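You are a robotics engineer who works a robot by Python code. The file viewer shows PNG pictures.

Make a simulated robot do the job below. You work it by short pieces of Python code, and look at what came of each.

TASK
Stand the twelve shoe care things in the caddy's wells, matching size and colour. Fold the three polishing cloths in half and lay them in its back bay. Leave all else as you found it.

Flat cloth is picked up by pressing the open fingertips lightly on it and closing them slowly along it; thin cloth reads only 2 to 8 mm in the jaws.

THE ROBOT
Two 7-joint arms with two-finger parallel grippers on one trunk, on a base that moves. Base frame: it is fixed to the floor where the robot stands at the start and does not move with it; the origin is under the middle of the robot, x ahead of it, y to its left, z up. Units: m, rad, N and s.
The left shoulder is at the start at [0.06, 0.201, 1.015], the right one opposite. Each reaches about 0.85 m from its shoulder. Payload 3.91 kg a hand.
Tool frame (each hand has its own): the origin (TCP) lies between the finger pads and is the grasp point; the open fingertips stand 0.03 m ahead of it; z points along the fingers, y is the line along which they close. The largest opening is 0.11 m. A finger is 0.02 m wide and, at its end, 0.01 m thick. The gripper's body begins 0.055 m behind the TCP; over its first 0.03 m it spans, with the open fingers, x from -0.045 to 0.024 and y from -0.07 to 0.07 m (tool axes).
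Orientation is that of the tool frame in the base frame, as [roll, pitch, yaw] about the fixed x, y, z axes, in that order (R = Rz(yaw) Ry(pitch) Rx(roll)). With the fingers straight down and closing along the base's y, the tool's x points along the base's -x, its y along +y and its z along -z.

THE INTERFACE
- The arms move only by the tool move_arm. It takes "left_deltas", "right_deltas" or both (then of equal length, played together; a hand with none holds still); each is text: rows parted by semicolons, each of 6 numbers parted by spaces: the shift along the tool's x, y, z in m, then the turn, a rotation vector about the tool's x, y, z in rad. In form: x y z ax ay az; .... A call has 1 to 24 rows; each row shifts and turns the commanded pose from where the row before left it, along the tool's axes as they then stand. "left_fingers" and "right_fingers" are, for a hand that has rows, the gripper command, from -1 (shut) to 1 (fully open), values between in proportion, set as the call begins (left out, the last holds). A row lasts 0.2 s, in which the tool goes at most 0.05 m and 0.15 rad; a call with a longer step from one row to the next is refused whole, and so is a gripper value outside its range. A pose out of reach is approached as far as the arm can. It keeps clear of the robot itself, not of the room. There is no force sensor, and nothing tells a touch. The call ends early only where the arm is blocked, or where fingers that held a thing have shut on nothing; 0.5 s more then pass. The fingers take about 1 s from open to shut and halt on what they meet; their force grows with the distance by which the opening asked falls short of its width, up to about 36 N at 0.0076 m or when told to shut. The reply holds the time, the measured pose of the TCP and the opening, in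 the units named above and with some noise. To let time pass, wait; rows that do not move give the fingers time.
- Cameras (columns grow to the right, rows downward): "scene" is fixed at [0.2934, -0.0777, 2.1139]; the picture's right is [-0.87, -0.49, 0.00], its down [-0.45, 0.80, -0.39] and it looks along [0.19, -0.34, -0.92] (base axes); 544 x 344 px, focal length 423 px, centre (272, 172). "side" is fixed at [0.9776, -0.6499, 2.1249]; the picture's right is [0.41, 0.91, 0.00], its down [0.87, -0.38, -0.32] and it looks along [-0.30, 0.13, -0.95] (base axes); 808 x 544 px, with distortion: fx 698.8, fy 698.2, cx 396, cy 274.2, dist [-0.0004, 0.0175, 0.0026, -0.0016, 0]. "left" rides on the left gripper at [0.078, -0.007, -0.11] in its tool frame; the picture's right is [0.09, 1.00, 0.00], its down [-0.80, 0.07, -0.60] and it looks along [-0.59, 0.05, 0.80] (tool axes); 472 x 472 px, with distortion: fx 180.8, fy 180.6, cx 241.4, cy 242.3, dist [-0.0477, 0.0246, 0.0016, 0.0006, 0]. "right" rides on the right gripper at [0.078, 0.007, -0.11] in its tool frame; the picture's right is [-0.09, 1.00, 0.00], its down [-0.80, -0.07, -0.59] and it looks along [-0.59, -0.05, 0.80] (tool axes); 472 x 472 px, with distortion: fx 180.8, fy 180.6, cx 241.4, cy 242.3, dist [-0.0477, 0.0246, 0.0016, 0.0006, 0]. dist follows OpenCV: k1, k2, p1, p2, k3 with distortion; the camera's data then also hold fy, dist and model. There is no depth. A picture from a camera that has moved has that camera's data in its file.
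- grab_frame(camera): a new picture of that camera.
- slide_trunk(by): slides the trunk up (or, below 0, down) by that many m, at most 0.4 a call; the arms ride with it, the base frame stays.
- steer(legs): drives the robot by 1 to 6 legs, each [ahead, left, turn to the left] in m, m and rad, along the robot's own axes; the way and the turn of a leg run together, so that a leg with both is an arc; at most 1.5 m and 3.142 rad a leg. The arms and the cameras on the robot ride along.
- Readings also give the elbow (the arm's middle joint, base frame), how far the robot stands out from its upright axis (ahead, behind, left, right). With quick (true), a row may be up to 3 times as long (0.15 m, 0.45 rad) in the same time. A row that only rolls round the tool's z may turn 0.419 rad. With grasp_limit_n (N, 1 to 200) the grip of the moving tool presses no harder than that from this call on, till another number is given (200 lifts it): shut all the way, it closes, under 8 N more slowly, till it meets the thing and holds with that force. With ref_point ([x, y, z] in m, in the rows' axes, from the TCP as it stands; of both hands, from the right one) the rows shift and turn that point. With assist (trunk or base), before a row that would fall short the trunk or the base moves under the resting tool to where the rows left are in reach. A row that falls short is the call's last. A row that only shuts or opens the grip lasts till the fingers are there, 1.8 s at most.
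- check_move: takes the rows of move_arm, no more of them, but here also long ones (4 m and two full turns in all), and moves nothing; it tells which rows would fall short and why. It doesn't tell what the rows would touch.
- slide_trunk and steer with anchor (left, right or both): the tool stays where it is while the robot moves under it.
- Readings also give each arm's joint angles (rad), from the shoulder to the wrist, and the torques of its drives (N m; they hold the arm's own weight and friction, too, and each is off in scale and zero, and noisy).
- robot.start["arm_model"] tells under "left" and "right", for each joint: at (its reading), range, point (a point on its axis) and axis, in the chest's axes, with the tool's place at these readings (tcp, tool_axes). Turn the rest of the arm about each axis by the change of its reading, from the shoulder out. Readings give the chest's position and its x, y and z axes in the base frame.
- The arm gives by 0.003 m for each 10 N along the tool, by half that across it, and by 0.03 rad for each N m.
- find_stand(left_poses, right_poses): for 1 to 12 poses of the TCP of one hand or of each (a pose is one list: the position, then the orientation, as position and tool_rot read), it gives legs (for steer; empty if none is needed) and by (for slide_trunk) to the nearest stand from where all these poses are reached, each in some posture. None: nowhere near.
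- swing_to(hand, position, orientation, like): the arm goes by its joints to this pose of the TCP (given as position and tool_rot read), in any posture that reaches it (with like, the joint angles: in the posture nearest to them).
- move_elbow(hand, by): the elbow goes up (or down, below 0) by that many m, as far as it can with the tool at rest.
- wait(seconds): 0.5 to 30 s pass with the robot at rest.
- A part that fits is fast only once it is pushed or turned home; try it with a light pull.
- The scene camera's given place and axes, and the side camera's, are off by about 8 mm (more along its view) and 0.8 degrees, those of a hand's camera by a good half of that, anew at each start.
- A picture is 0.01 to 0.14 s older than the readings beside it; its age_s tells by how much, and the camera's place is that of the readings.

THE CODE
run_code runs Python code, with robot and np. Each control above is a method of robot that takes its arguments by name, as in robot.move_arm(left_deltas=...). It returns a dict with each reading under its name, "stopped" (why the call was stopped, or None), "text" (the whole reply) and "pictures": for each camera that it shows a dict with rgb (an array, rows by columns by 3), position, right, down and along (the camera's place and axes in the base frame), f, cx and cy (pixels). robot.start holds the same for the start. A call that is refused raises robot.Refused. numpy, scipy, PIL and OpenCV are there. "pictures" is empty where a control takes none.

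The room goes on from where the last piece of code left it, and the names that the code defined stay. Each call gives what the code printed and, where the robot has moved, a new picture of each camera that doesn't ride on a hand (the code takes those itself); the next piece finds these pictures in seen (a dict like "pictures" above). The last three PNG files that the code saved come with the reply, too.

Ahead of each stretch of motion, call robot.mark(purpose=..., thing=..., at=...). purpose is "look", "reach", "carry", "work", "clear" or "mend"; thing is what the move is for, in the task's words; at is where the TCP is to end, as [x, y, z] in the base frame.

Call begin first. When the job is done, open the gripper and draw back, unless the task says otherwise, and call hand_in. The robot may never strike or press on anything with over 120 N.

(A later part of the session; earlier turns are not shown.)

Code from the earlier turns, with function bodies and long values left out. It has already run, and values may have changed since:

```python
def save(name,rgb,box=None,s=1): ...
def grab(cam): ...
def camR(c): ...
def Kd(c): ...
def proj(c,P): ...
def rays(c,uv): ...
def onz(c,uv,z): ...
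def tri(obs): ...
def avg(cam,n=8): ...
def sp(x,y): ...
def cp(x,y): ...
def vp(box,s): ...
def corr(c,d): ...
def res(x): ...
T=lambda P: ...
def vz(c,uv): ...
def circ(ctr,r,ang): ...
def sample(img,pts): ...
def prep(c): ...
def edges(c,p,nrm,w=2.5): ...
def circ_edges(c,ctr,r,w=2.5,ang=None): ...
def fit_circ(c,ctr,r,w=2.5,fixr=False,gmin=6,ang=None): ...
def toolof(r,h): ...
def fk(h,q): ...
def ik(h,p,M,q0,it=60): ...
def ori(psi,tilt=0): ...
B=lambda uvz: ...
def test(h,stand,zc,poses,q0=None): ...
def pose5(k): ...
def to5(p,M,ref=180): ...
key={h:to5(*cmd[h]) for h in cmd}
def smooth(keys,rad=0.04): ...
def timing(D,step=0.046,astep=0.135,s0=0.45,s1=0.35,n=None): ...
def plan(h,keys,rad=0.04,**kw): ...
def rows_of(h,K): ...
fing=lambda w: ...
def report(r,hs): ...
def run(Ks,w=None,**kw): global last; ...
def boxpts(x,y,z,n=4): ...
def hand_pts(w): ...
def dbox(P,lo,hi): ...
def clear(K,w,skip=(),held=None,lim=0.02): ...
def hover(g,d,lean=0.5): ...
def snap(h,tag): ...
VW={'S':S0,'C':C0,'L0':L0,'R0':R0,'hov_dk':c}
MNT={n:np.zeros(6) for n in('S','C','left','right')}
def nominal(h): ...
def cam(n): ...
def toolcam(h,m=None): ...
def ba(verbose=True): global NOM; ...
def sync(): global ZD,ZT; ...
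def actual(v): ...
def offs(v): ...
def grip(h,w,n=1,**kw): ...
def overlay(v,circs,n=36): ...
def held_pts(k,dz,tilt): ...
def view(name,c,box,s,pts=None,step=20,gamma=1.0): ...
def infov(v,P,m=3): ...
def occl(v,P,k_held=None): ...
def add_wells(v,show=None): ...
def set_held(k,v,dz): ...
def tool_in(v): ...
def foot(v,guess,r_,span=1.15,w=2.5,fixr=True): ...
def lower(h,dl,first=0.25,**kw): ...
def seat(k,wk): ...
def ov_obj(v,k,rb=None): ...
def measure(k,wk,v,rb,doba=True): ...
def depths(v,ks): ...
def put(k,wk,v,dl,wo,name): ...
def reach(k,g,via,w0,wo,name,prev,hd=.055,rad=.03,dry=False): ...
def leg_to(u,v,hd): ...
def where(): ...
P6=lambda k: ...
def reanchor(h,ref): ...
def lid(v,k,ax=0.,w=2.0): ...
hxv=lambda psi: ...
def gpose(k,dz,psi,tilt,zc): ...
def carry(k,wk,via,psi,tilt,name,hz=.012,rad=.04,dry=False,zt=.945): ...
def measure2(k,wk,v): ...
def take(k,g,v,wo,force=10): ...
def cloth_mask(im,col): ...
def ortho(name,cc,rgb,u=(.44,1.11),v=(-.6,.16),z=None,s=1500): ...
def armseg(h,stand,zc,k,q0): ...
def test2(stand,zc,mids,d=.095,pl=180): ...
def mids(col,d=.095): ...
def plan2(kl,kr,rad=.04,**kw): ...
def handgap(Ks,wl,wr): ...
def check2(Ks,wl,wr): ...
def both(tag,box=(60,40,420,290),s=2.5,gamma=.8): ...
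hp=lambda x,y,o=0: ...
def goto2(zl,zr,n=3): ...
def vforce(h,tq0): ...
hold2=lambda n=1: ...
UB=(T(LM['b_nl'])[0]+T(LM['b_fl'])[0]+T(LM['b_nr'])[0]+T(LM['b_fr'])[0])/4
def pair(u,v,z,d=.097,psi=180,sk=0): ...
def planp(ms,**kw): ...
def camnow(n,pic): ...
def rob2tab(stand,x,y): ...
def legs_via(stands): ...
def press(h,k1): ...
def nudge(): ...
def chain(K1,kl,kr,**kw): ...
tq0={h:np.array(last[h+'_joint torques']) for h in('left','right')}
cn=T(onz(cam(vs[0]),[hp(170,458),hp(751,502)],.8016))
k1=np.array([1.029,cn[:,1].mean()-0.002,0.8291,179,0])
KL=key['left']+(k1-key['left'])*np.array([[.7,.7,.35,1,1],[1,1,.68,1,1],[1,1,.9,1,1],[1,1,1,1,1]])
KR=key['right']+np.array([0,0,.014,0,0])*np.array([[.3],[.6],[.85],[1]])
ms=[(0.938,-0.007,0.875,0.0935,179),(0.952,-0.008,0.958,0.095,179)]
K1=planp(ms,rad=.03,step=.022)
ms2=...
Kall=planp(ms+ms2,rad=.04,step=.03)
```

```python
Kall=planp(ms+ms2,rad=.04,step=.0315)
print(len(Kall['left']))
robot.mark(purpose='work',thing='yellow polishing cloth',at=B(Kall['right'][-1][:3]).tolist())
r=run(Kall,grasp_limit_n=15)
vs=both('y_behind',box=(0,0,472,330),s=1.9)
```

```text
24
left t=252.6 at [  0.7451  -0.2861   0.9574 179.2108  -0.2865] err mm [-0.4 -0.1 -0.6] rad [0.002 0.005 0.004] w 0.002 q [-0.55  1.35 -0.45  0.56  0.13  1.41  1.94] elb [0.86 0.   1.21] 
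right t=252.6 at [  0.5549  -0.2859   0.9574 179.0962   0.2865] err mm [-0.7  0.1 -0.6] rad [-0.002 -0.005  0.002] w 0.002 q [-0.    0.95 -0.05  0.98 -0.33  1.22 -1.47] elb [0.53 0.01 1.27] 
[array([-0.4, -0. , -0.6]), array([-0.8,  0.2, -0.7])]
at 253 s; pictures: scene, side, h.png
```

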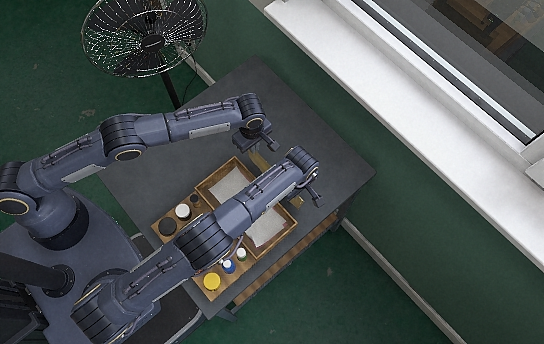

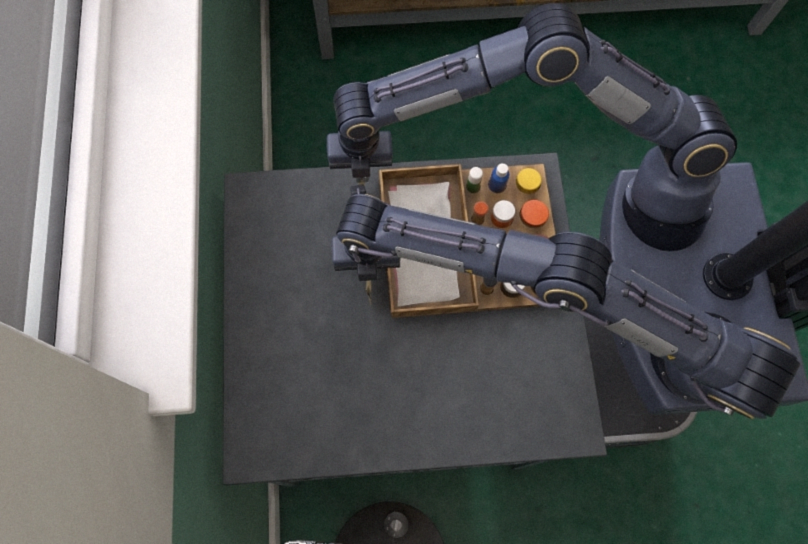

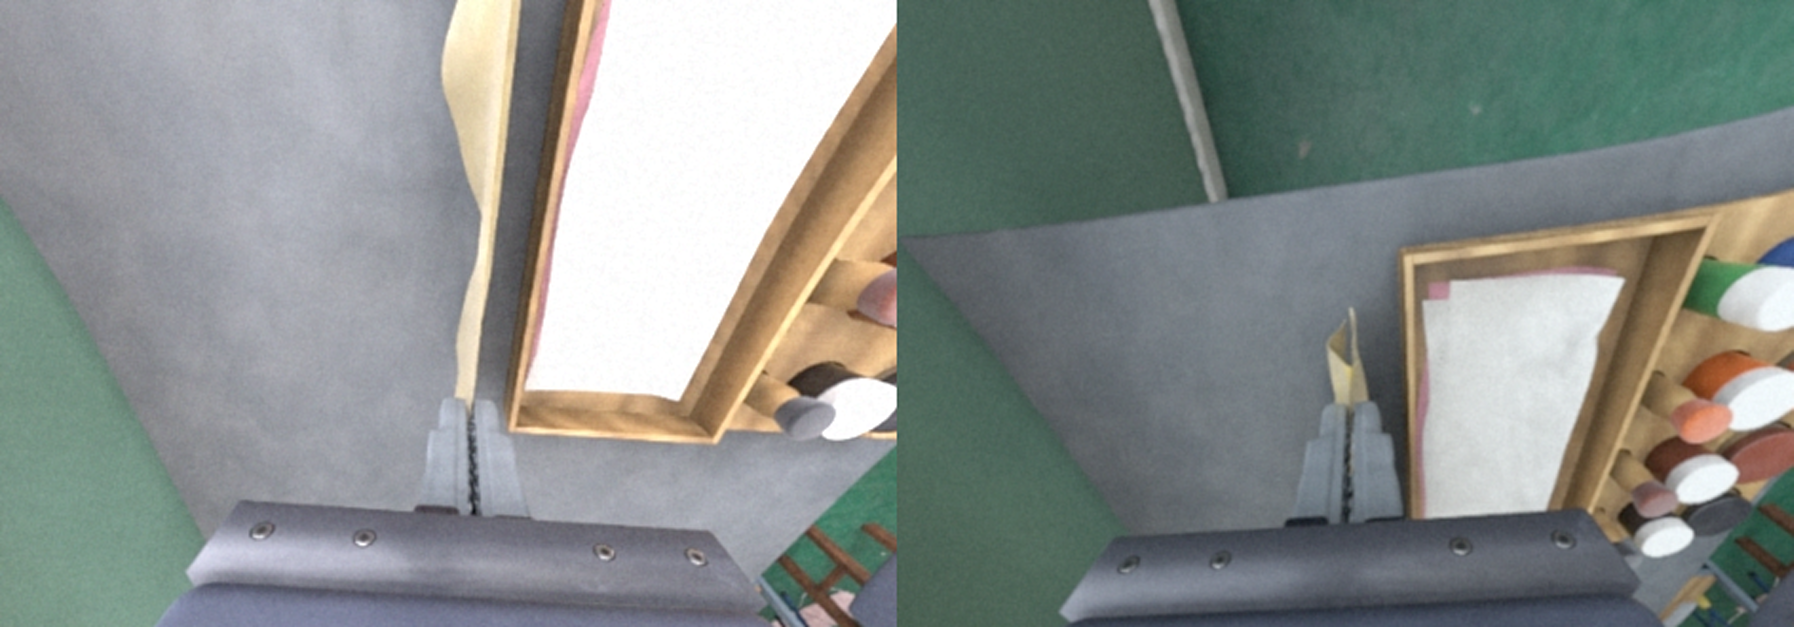

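```python
K=planp([(UB,-0.245,0.952,.095,179),(UB,-0.195,0.920,.095,179),(UB,-0.15,0.880,.095,179),(UB,-0.128,0.857,.095,179)],rad=.03,step=.02)
if check2(K,.002,.002):
    robot.mark(purpose='carry',thing='yellow polishing cloth',at=B(K['right'][-1][:3]).tolist())
    r=run(K)
    vs=both('y_laid',box=(0,0,472,330),s=1.9)
```

```text
11 rows; hand gap 0.047 {} {}
every row is in reach
left t=255.5 at [  0.7432  -0.1275   0.857  179.0966  -0.2865] err mm [-0.4  0.5  0. ] rad [0.    0.005 0.002] w 0.002 q [-0.79  1.15 -0.44  1.48  0.16  0.75  2.  ] elb [0.84 0.07 1.29] 
right t=255.5 at [  0.553   -0.1276   0.8564 179.0962   0.2865] err mm [-0.5  0.4 -0.6] rad [-0.002 -0.005  0.002] w 0.002 q [-0.    0.76 -0.16  1.77 -0.41  0.62 -1.33] elb [0.51 0.05 1.32] 
[array([-0.4,  0.6, -0. ]), array([-0.6,  0.6, -0.7])]
at 255 s; pictures: scene, side, h.png
```

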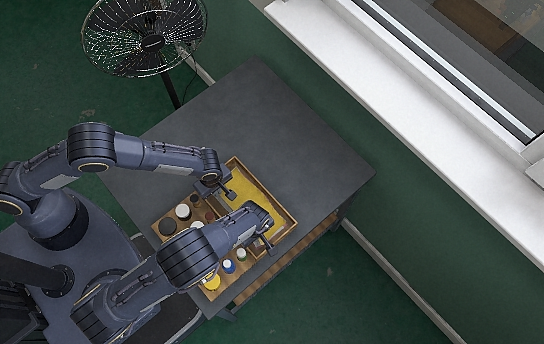

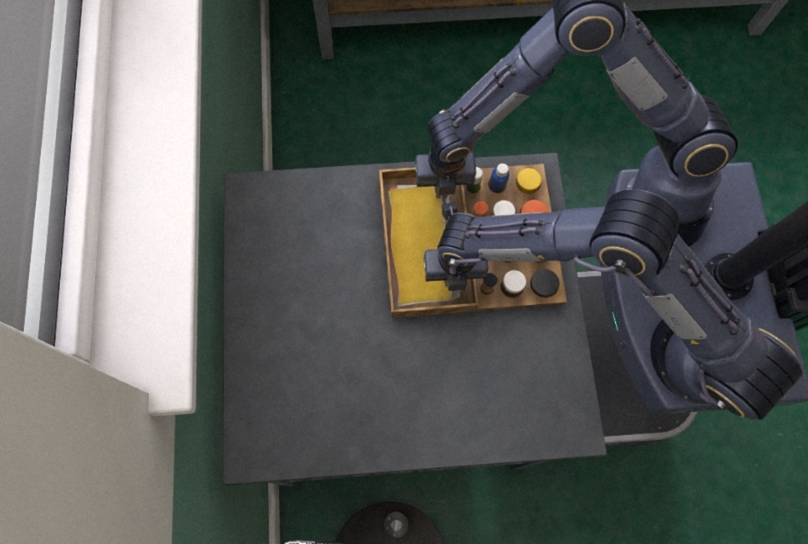

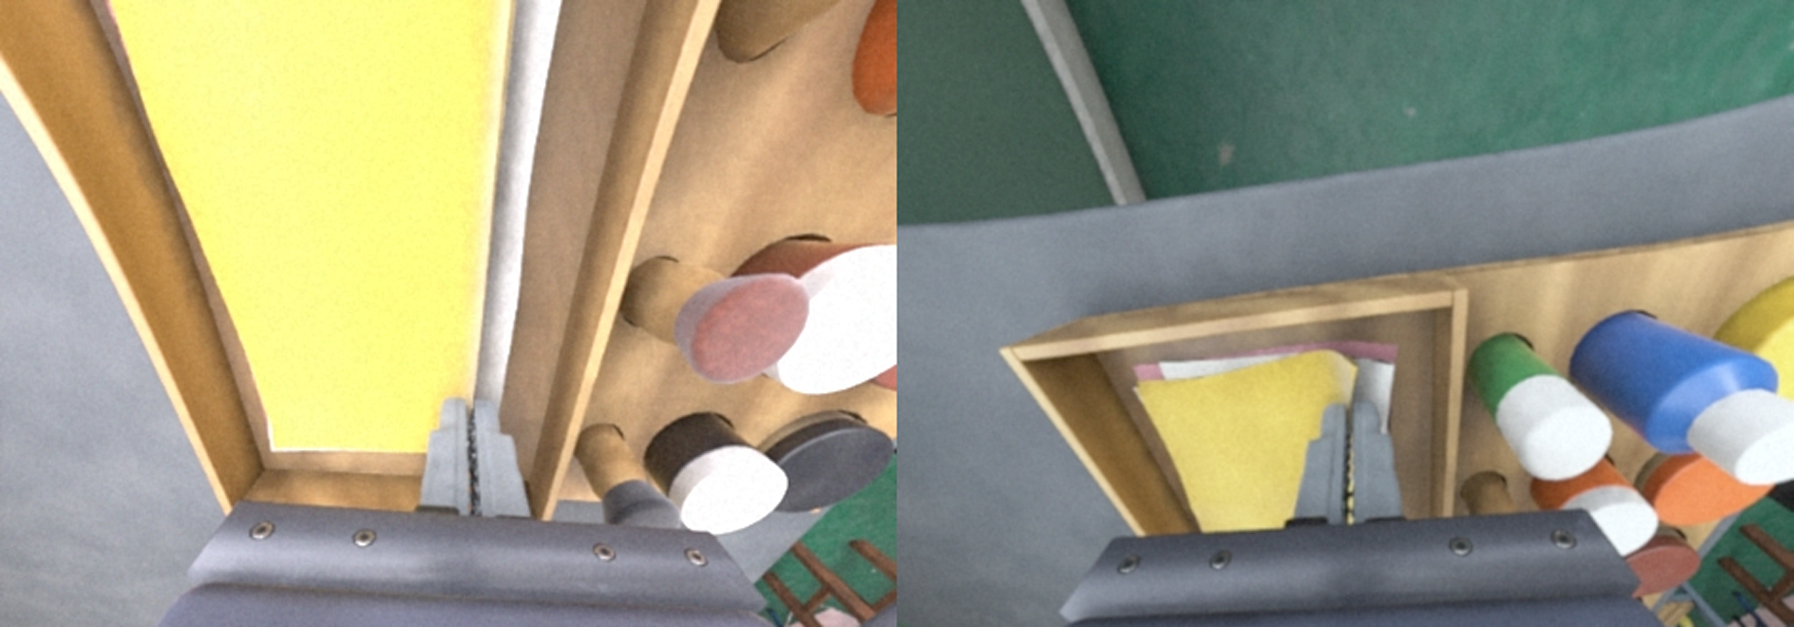

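```python
N=nudge()
kl=[N['left'][-1]+np.array([0,-.002,.055,0,0])]; kr=[N['right'][-1]+np.array([0,-.002,.055,0,0])]
K2=chain(N,kl,kr,step=.03)
K={h:np.vstack([N[h],K2[h]]) for h in N}
print(np.round(K['right'],3))
if check2(K,.019,.019):
    robot.mark(purpose='clear',thing='yellow polishing cloth',at=B(K['right'][-1][:3]).tolist())
    run(hold2(),{'left':.019,'right':.019})
    r=run(K)
    vs=both('y_rel',box=(0,0,472,330),s=1.9)
```

```text
[[  0.554  -0.121   0.858 179.      0.   ]
 [  0.554  -0.115   0.86  179.      0.   ]
 [  0.554  -0.112   0.869 179.      0.   ]
 [  0.554  -0.114   0.889 179.      0.   ]
 [  0.554  -0.114   0.902 179.      0.   ]
 [  0.554  -0.115   0.92  179.      0.   ]
 [  0.554  -0.115   0.934 179.      0.   ]
 [  0.554  -0.116   0.944 179.      0.   ]]
8 rows; hand gap 0.047 {('finger', 'bayL'): (np.float64(0.0022), 2.0), ('finger', 'dk'): (np.float64(0.0168), 2.0)} {('finger', 'bayL'): (np.float64(0.0022), 2.0), ('finger', 'g'): (np.float64(0.015), 2.0)}
every row is in reach
left t=256.8 at [  0.7429  -0.1285   0.8567 179.0959   0.2292] err mm [-0.6 -0.5 -0.3] rad [-0.004 -0.004  0.002] w 0.019 q [-0.8   1.16 -0.44  1.47  0.15  0.75  2.01] elb [0.84 0.07 1.29] 
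right t=256.8 at [  0.5524  -0.1285   0.8567 179.0962   0.2865] err mm [-1.1 -0.5 -0.3] rad [-0.002 -0.005  0.002] w 0.019 q [ 0.    0.76 -0.16  1.76 -0.41  0.62 -1.34] elb [0.51 0.05 1.32] 
left t=258.8 at [  0.7427  -0.1157   0.9438 179.0959   0.2292] err mm [-0.8 -0.2 -0.2] rad [-0.004 -0.004  0.002] w 0.019 q [-0.9   0.98 -0.49  1.5   0.13  0.92  2.04] elb [0.86 0.11 1.34] 
right t=258.8 at [  0.5528  -0.1158   0.9442 179.0962   0.2865] err mm [-0.8 -0.3  0.2] rad [-0.002 -0.005  0.002] w 0.019 q [-0.05  0.54 -0.12  1.8  -0.39  0.83 -1.35] elb [0.5  0.11 1.36] 
[array([-0.9, -0.2, -0.2]), array([-0.9, -0.1,  0.2])]
at 259 s; pictures: scene, side, h.png
```

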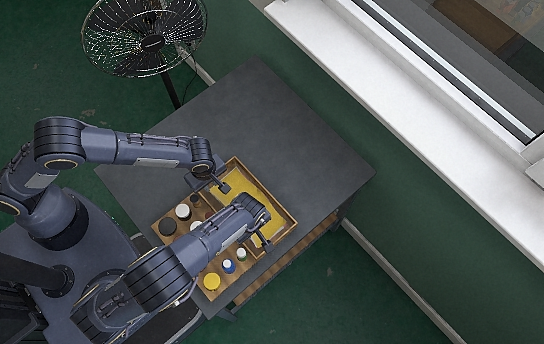

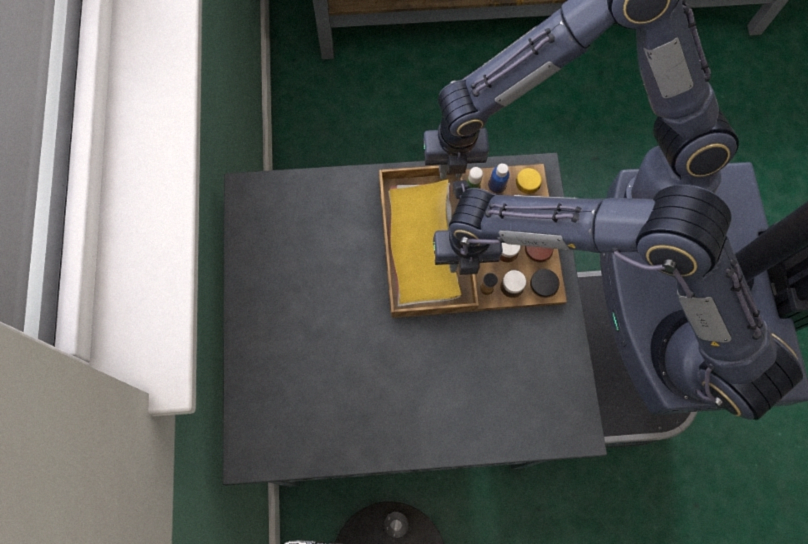

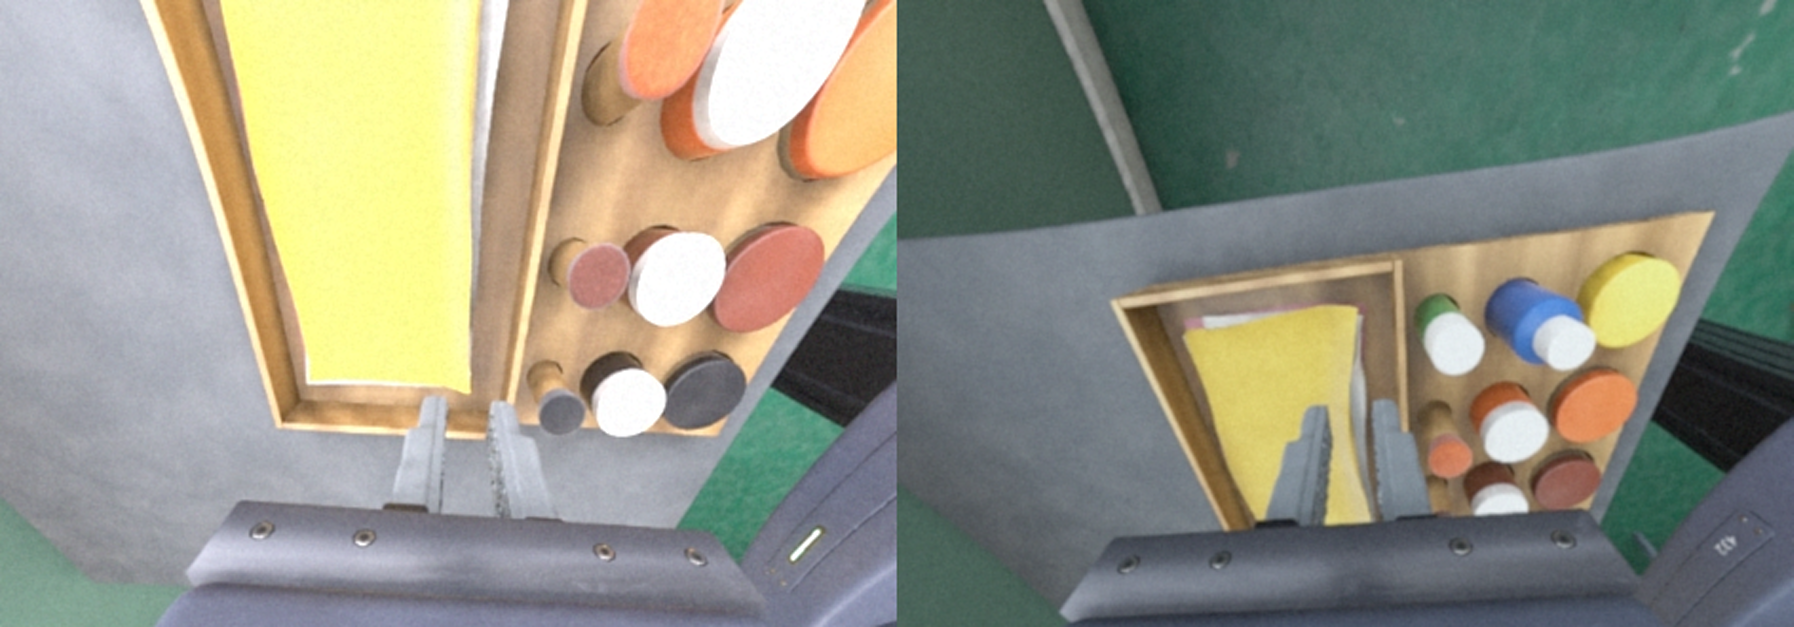

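```python
from PIL import Image
def crop(rgb,box,s,g=1.0):
    im=(255*(rgb[box[1]:box[3],box[0]:box[2]]/255.)**g).astype(np.uint8)
    return Image.fromarray(im).resize((int(im.shape[1]*s),int(im.shape[0]*s)),Image.LANCZOS)
crop(vs[1]['rgb'],(110,120,300,290),6,.9).save('a.png')
crop(vs[0]['rgb'],(80,0,340,250),4,2.0).save('b.png')
crop(seen['side']['rgb'],(365,150,580,330),5,.9).save('c.png')
```

```text
at 259 s; pictures: a.png, b.png, c.png
```

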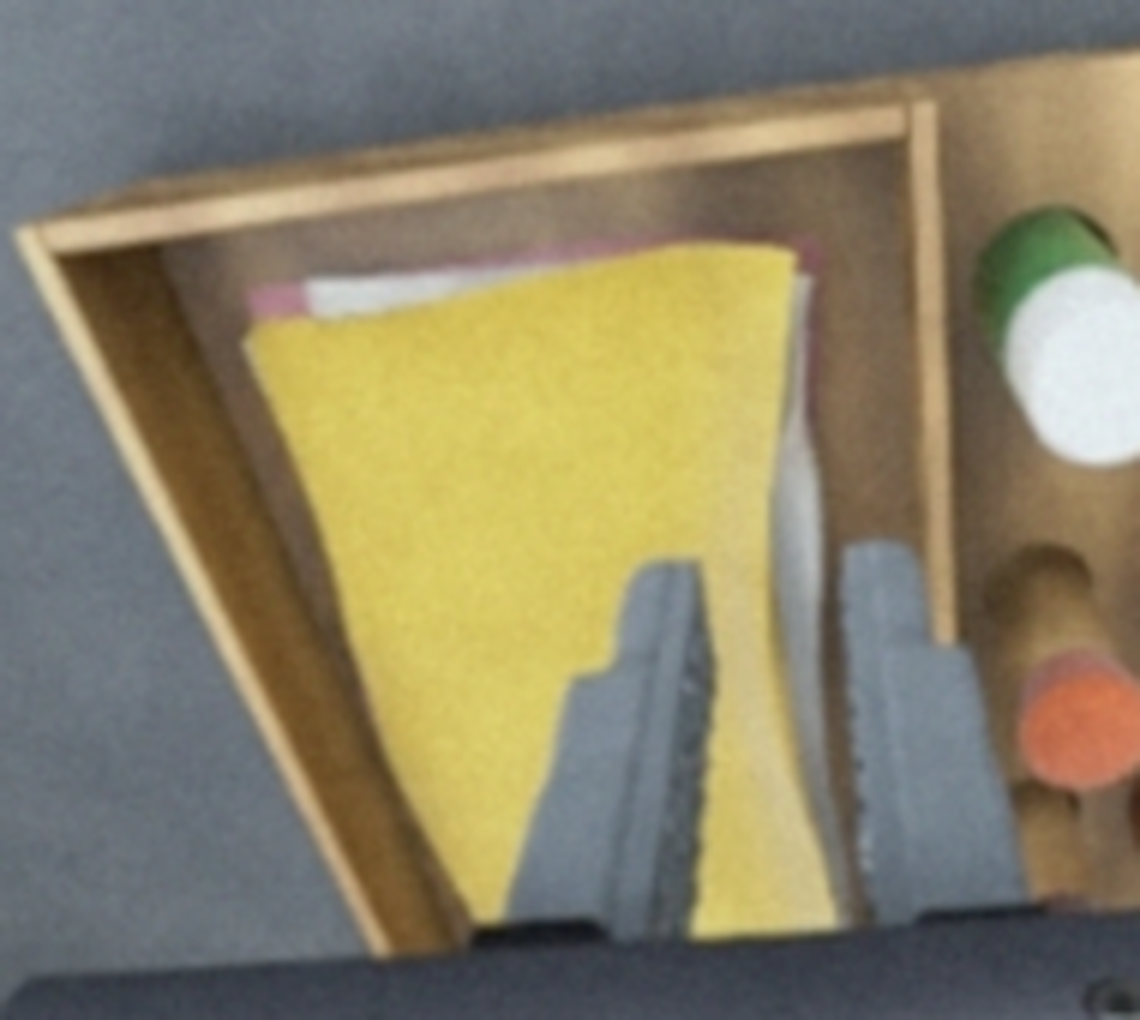

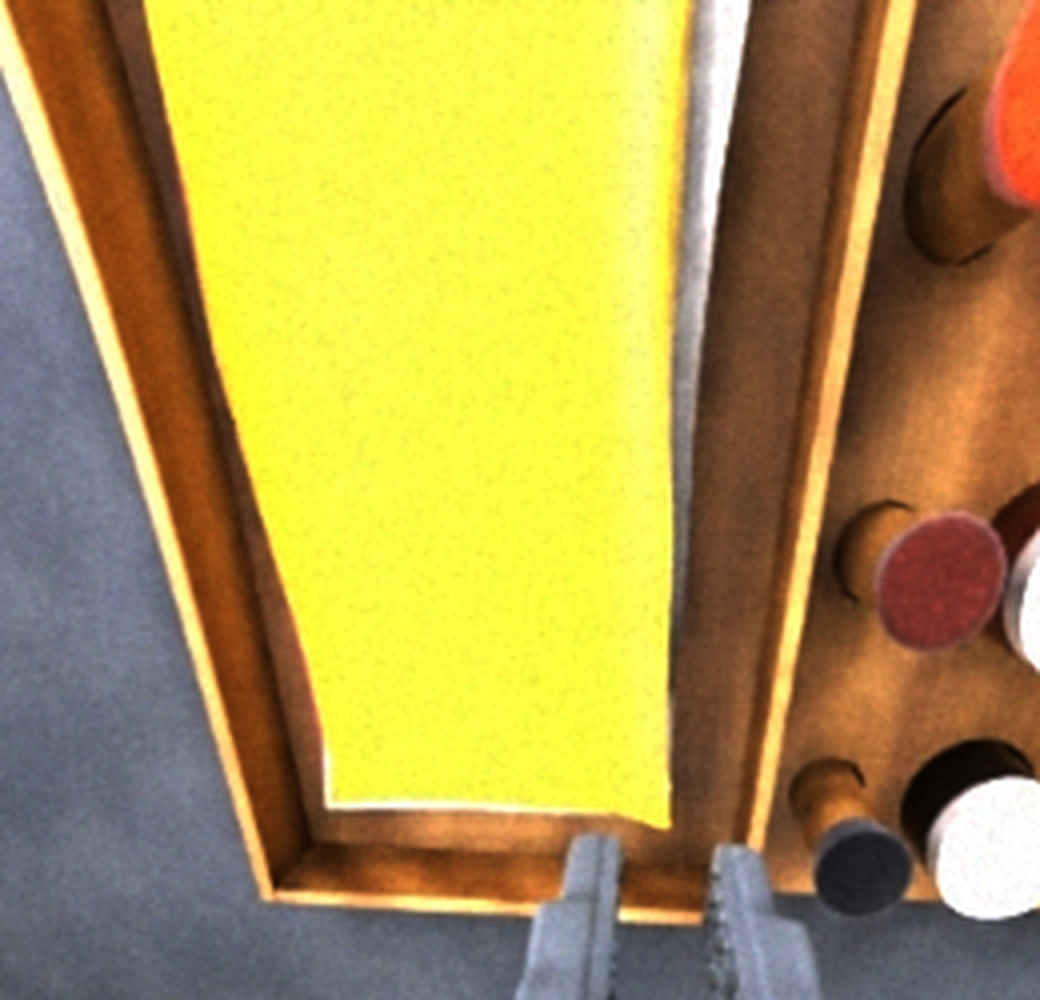

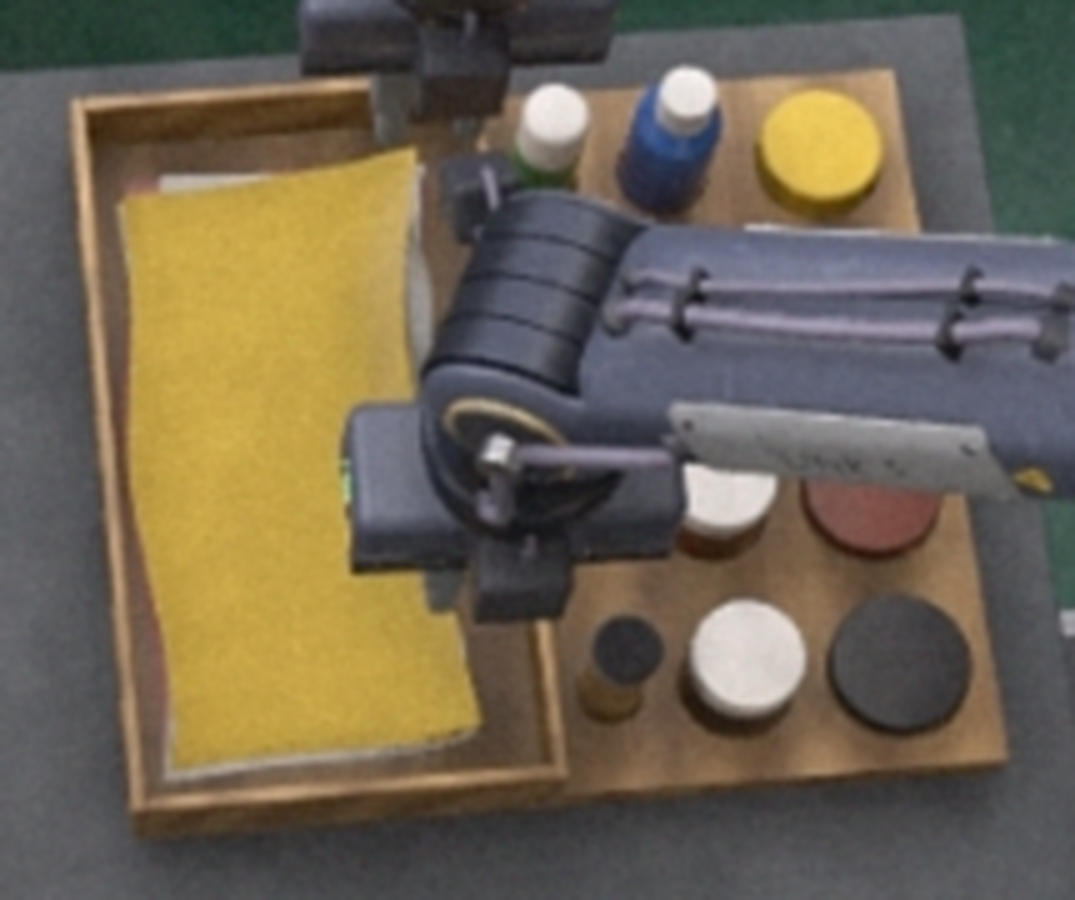

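```python
print(list(MNT.keys()), [k for k in VW if 'side' in str(k)][:6])
sd=dict(seen['side']); sd.setdefault('hand',None); sd['tag']='side'
try:
    cs=cam(sd)
except Exception as e:
    print('err',e); cs=None
cl,cr=cam(vs[0]),cam(vs[1])
def px(x,y,box,s): return np.array([(x+.5)/s-.5+box[0],(y+.5)/s-.5+box[1]])
A=lambda x,y:px(x,y,(110,120),6); Bq=lambda x,y:px(x,y,(80,0),4); C=lambda x,y:px(x,y,(365,150),5)
if cs is not None:
    for n,obs in {'near fold':[(cr,A(797,255)),(cs,C(414,148))],'near free':[(cr,A(250,330)),(cs,C(124,200))],'far fold':[(cl,Bq(670,828)),(cs,C(481,722))],'far free':[(cl,Bq(330,802)),(cs,C(176,766))],'bay corner':[(cr,A(20,228)),(cs,C(72,100))]}.items():
        P,e=tri(obs); print(n,np.round(T(P),4),np.round(e,1))
```

```text
['S', 'C', 'left', 'right'] []
err 'side'
at 259 s; pictures: none, as the robot has not moved
```

```python
print({k:(VW[k].get('tag'),VW[k].get('hand'),np.round(VW[k]['position'],3)) for k in VW if k in('S','C')})
tg=[k for k in ('S','C') if np.linalg.norm(VW[k]['position']-np.array(seen['side']['position']))<.01][0]
cs=cam(tg)
for n,obs in {'near fold':[(cr,A(797,255)),(cs,C(414,148))],'near free':[(cr,A(250,330)),(cs,C(124,200))],'far fold':[(cl,Bq(670,828)),(cs,C(481,722))],'far free':[(cl,Bq(330,802)),(cs,C(176,766))],'bay corner':[(cr,A(20,228)),(cs,C(72,100))]}.items():
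    P,e=tri(obs); print(n,np.round(T(P),4),np.round(e,1))
```

```text
{'S': ('S', None, array([ 0.978, -0.65 ,  2.125])), 'C': ('C', None, array([ 0.293, -0.078,  2.114]))}
near fold [ 0.5229 -0.1102  0.8287] [0.8 0.4]
near free [ 0.5292 -0.2317  0.811 ] [0.3 0.2]
far fold [ 0.7705 -0.1096  0.8288] [0.2 0.1]
far free [ 0.7755 -0.2295  0.816 ] [0.7 0.4]
bay corner [ 0.4985 -0.2503  0.8433] [0.3 0.1]
at 259 s; pictures: none, as the robot has not moved
```

```python
kl=[[0.765,-0.118,0.995,179,0],[0.93,-0.09,1.02,179,0]]
kr=[[0.540,-0.118,0.995,179,0],[0.44,-0.09,1.02,179,0]]
K=plan2(kl,kr,rad=.04,step=.04)
print(np.round(K['left'],3))
if check2(K,.11,.11):
    robot.mark(purpose='clear',thing='caddy',at=B(K['right'][-1][:3]).tolist())
    r=run(K,{'left':.11,'right':.11})
    sd=grab('side'); sc=grab('scene')
    crop(sd['rgb'],(365,145,585,330),5,.9).save('a.png')
    crop(sc['rgb'],(140,145,310,310),6,.8).save('b.png')
    vs=both('final',box=(0,0,472,330),s=1.9)
```

```text
[[  0.753  -0.117   0.966 179.      0.   ]
 [  0.776  -0.116   0.992 179.      0.   ]
 [  0.812  -0.11    1.002 179.      0.   ]
 [  0.85   -0.104   1.008 179.      0.   ]
 [  0.885  -0.098   1.013 179.      0.   ]
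 [  0.912  -0.093   1.017 179.      0.   ]
 [  0.93   -0.09    1.02  179.      0.   ]]
7 rows; hand gap 0.062 {} {}
every row is in reach
left t=260.7 at [  0.9296  -0.0907   1.0199 179.096    0.1146] err mm [-0.4 -0.7 -0.1] rad [-0.006 -0.002  0.002] w 0.11 q [-0.79  0.52 -0.65  1.81 -0.04  0.97  1.78] elb [0.99 0.16 1.4 ] 
right t=260.7 at [  0.4396  -0.0905   1.02   179.2115   0.1719] err mm [-0.4 -0.5  0. ] rad [ 0.002 -0.003  0.004] w 0.11 q [ 0.14  0.32 -0.14  1.7  -0.34  1.05 -1.68] elb [0.47 0.18 1.38] 
[array([-0.5, -0.6, -0.2]), array([-0.5, -0.4, -0.1])]
at 261 s; pictures: scene, side, a.png, b.png, h.png
```

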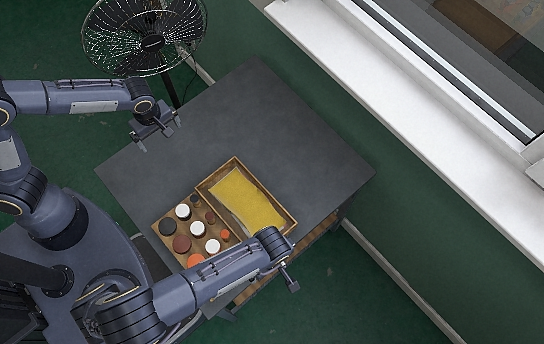

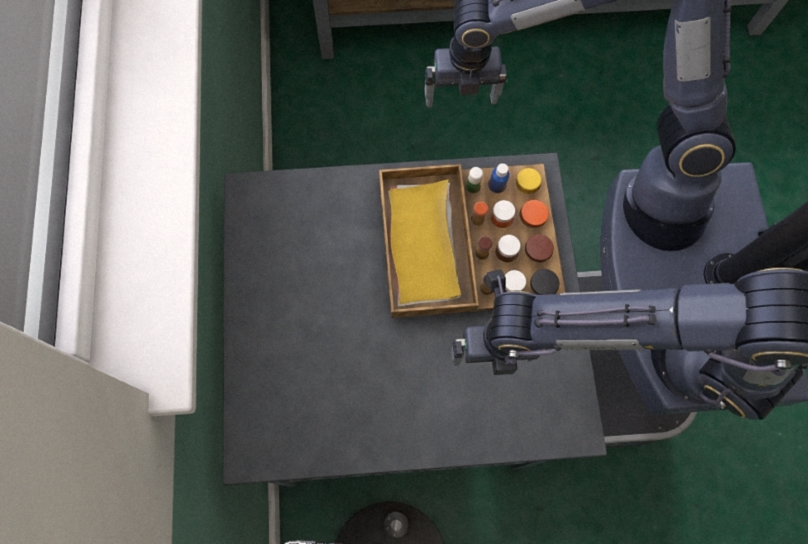

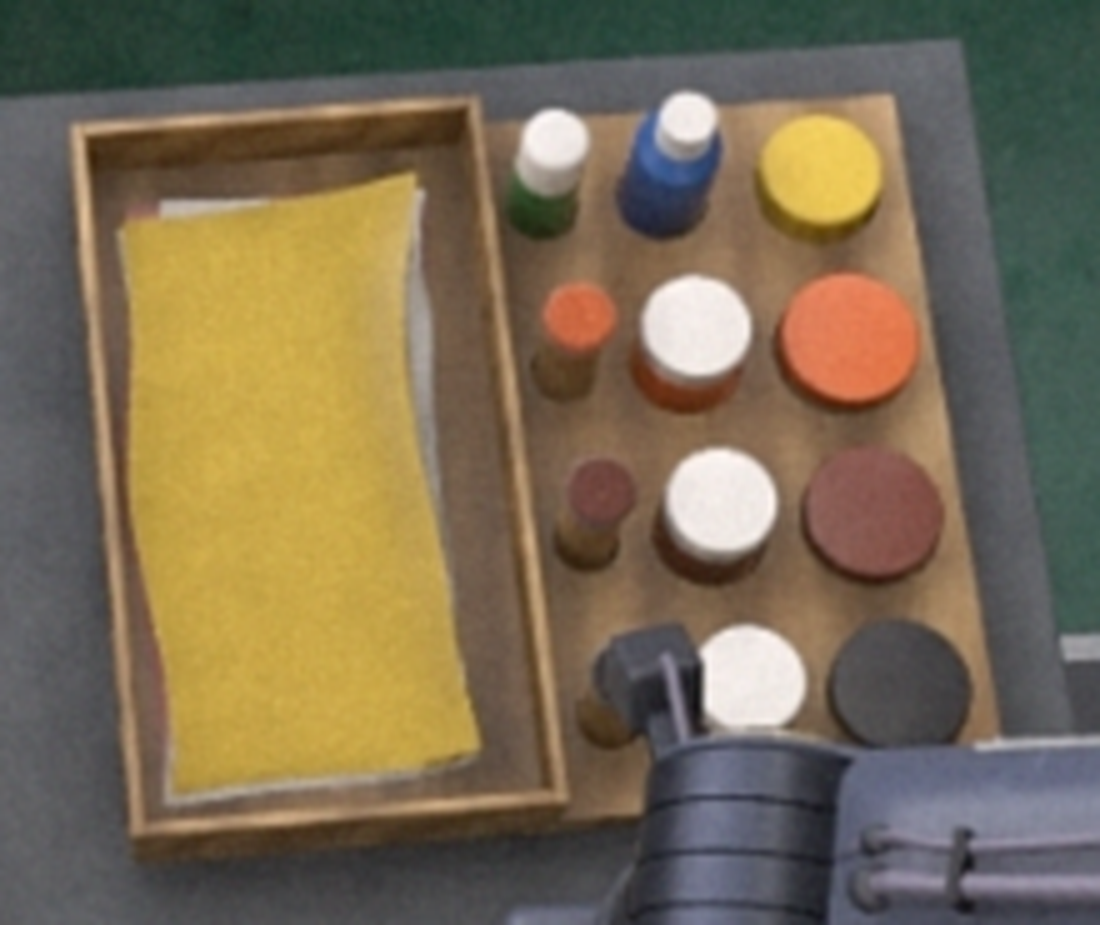

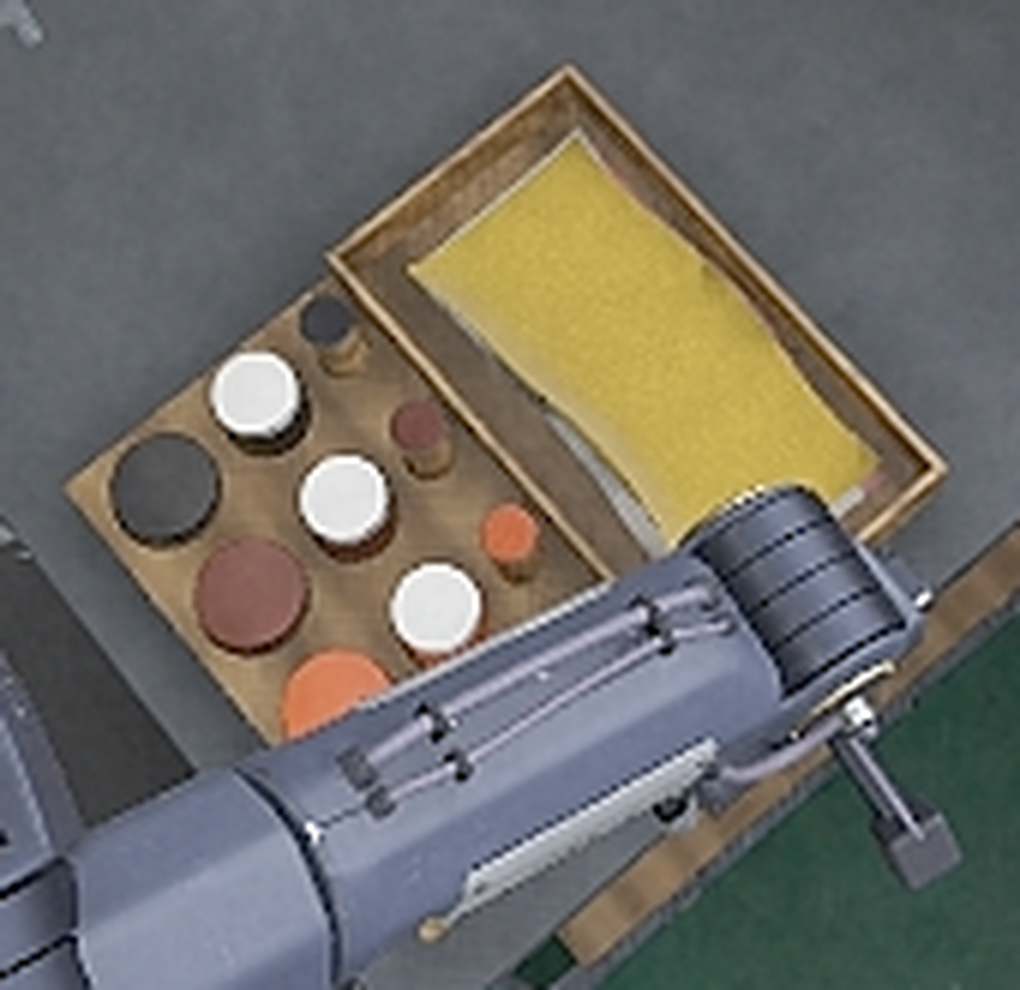

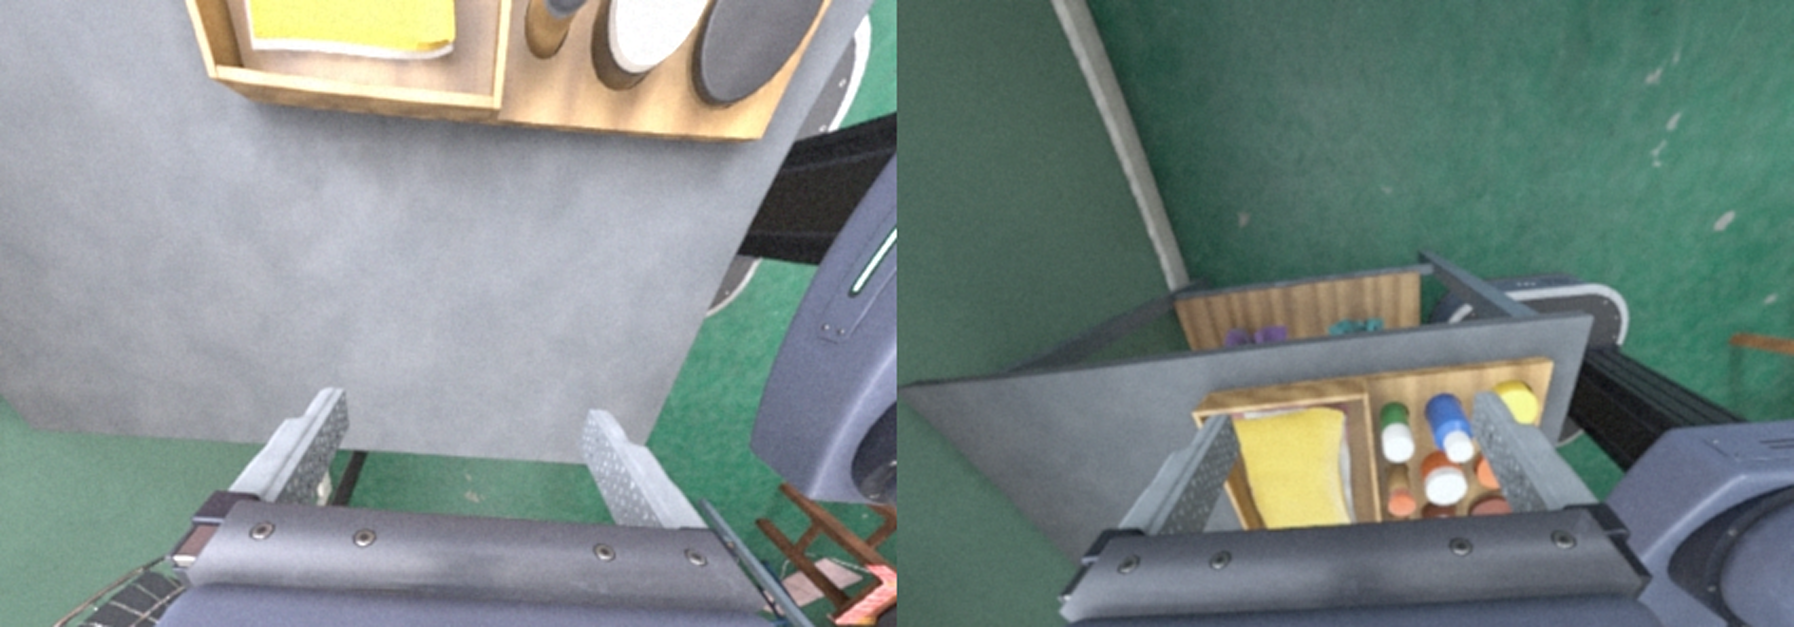

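```python
p0=robot.start['pictures']
Image.fromarray(np.concatenate([p0['side']['rgb'],sd['rgb']],1)).save('a.png')
crop(np.concatenate([p0['scene']['rgb'],sc['rgb']],1),(0,0,1088,344),1.6,.85).save('b.png')
```

```text
at 261 s; pictures: a.png, b.png
```

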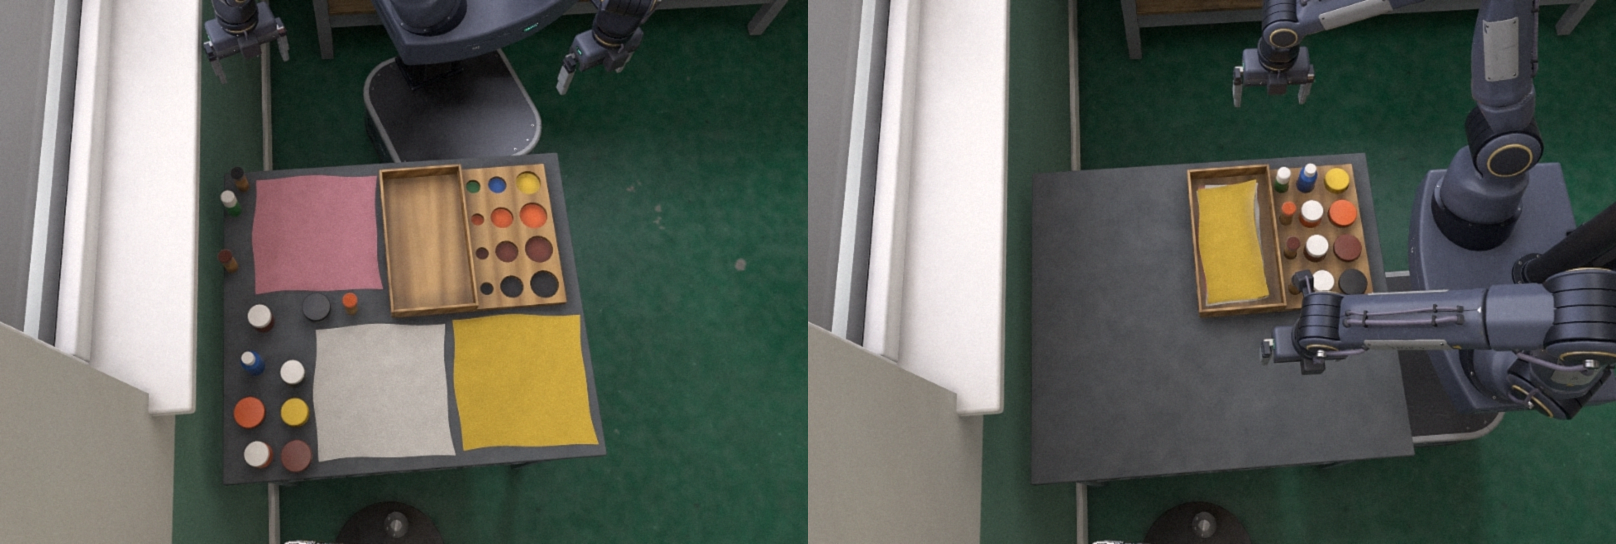

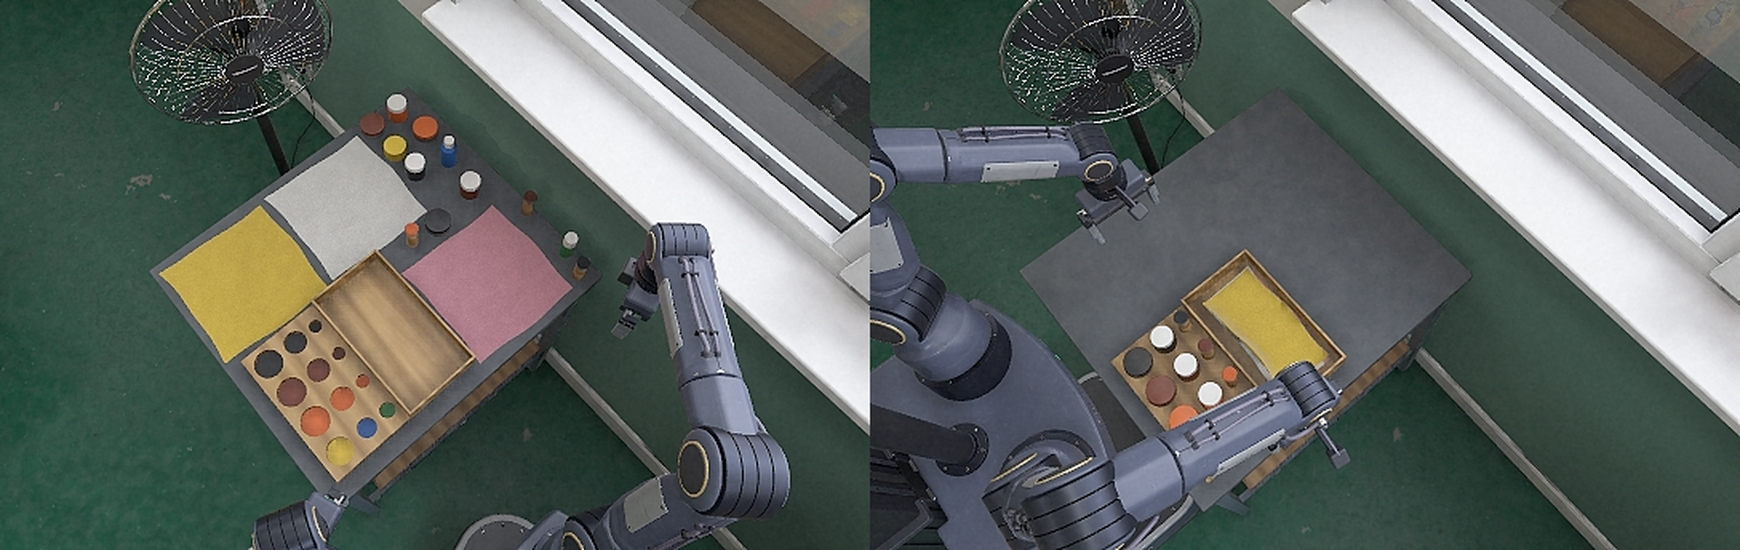

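Request:
hand_in()

```text
Handed in.
```

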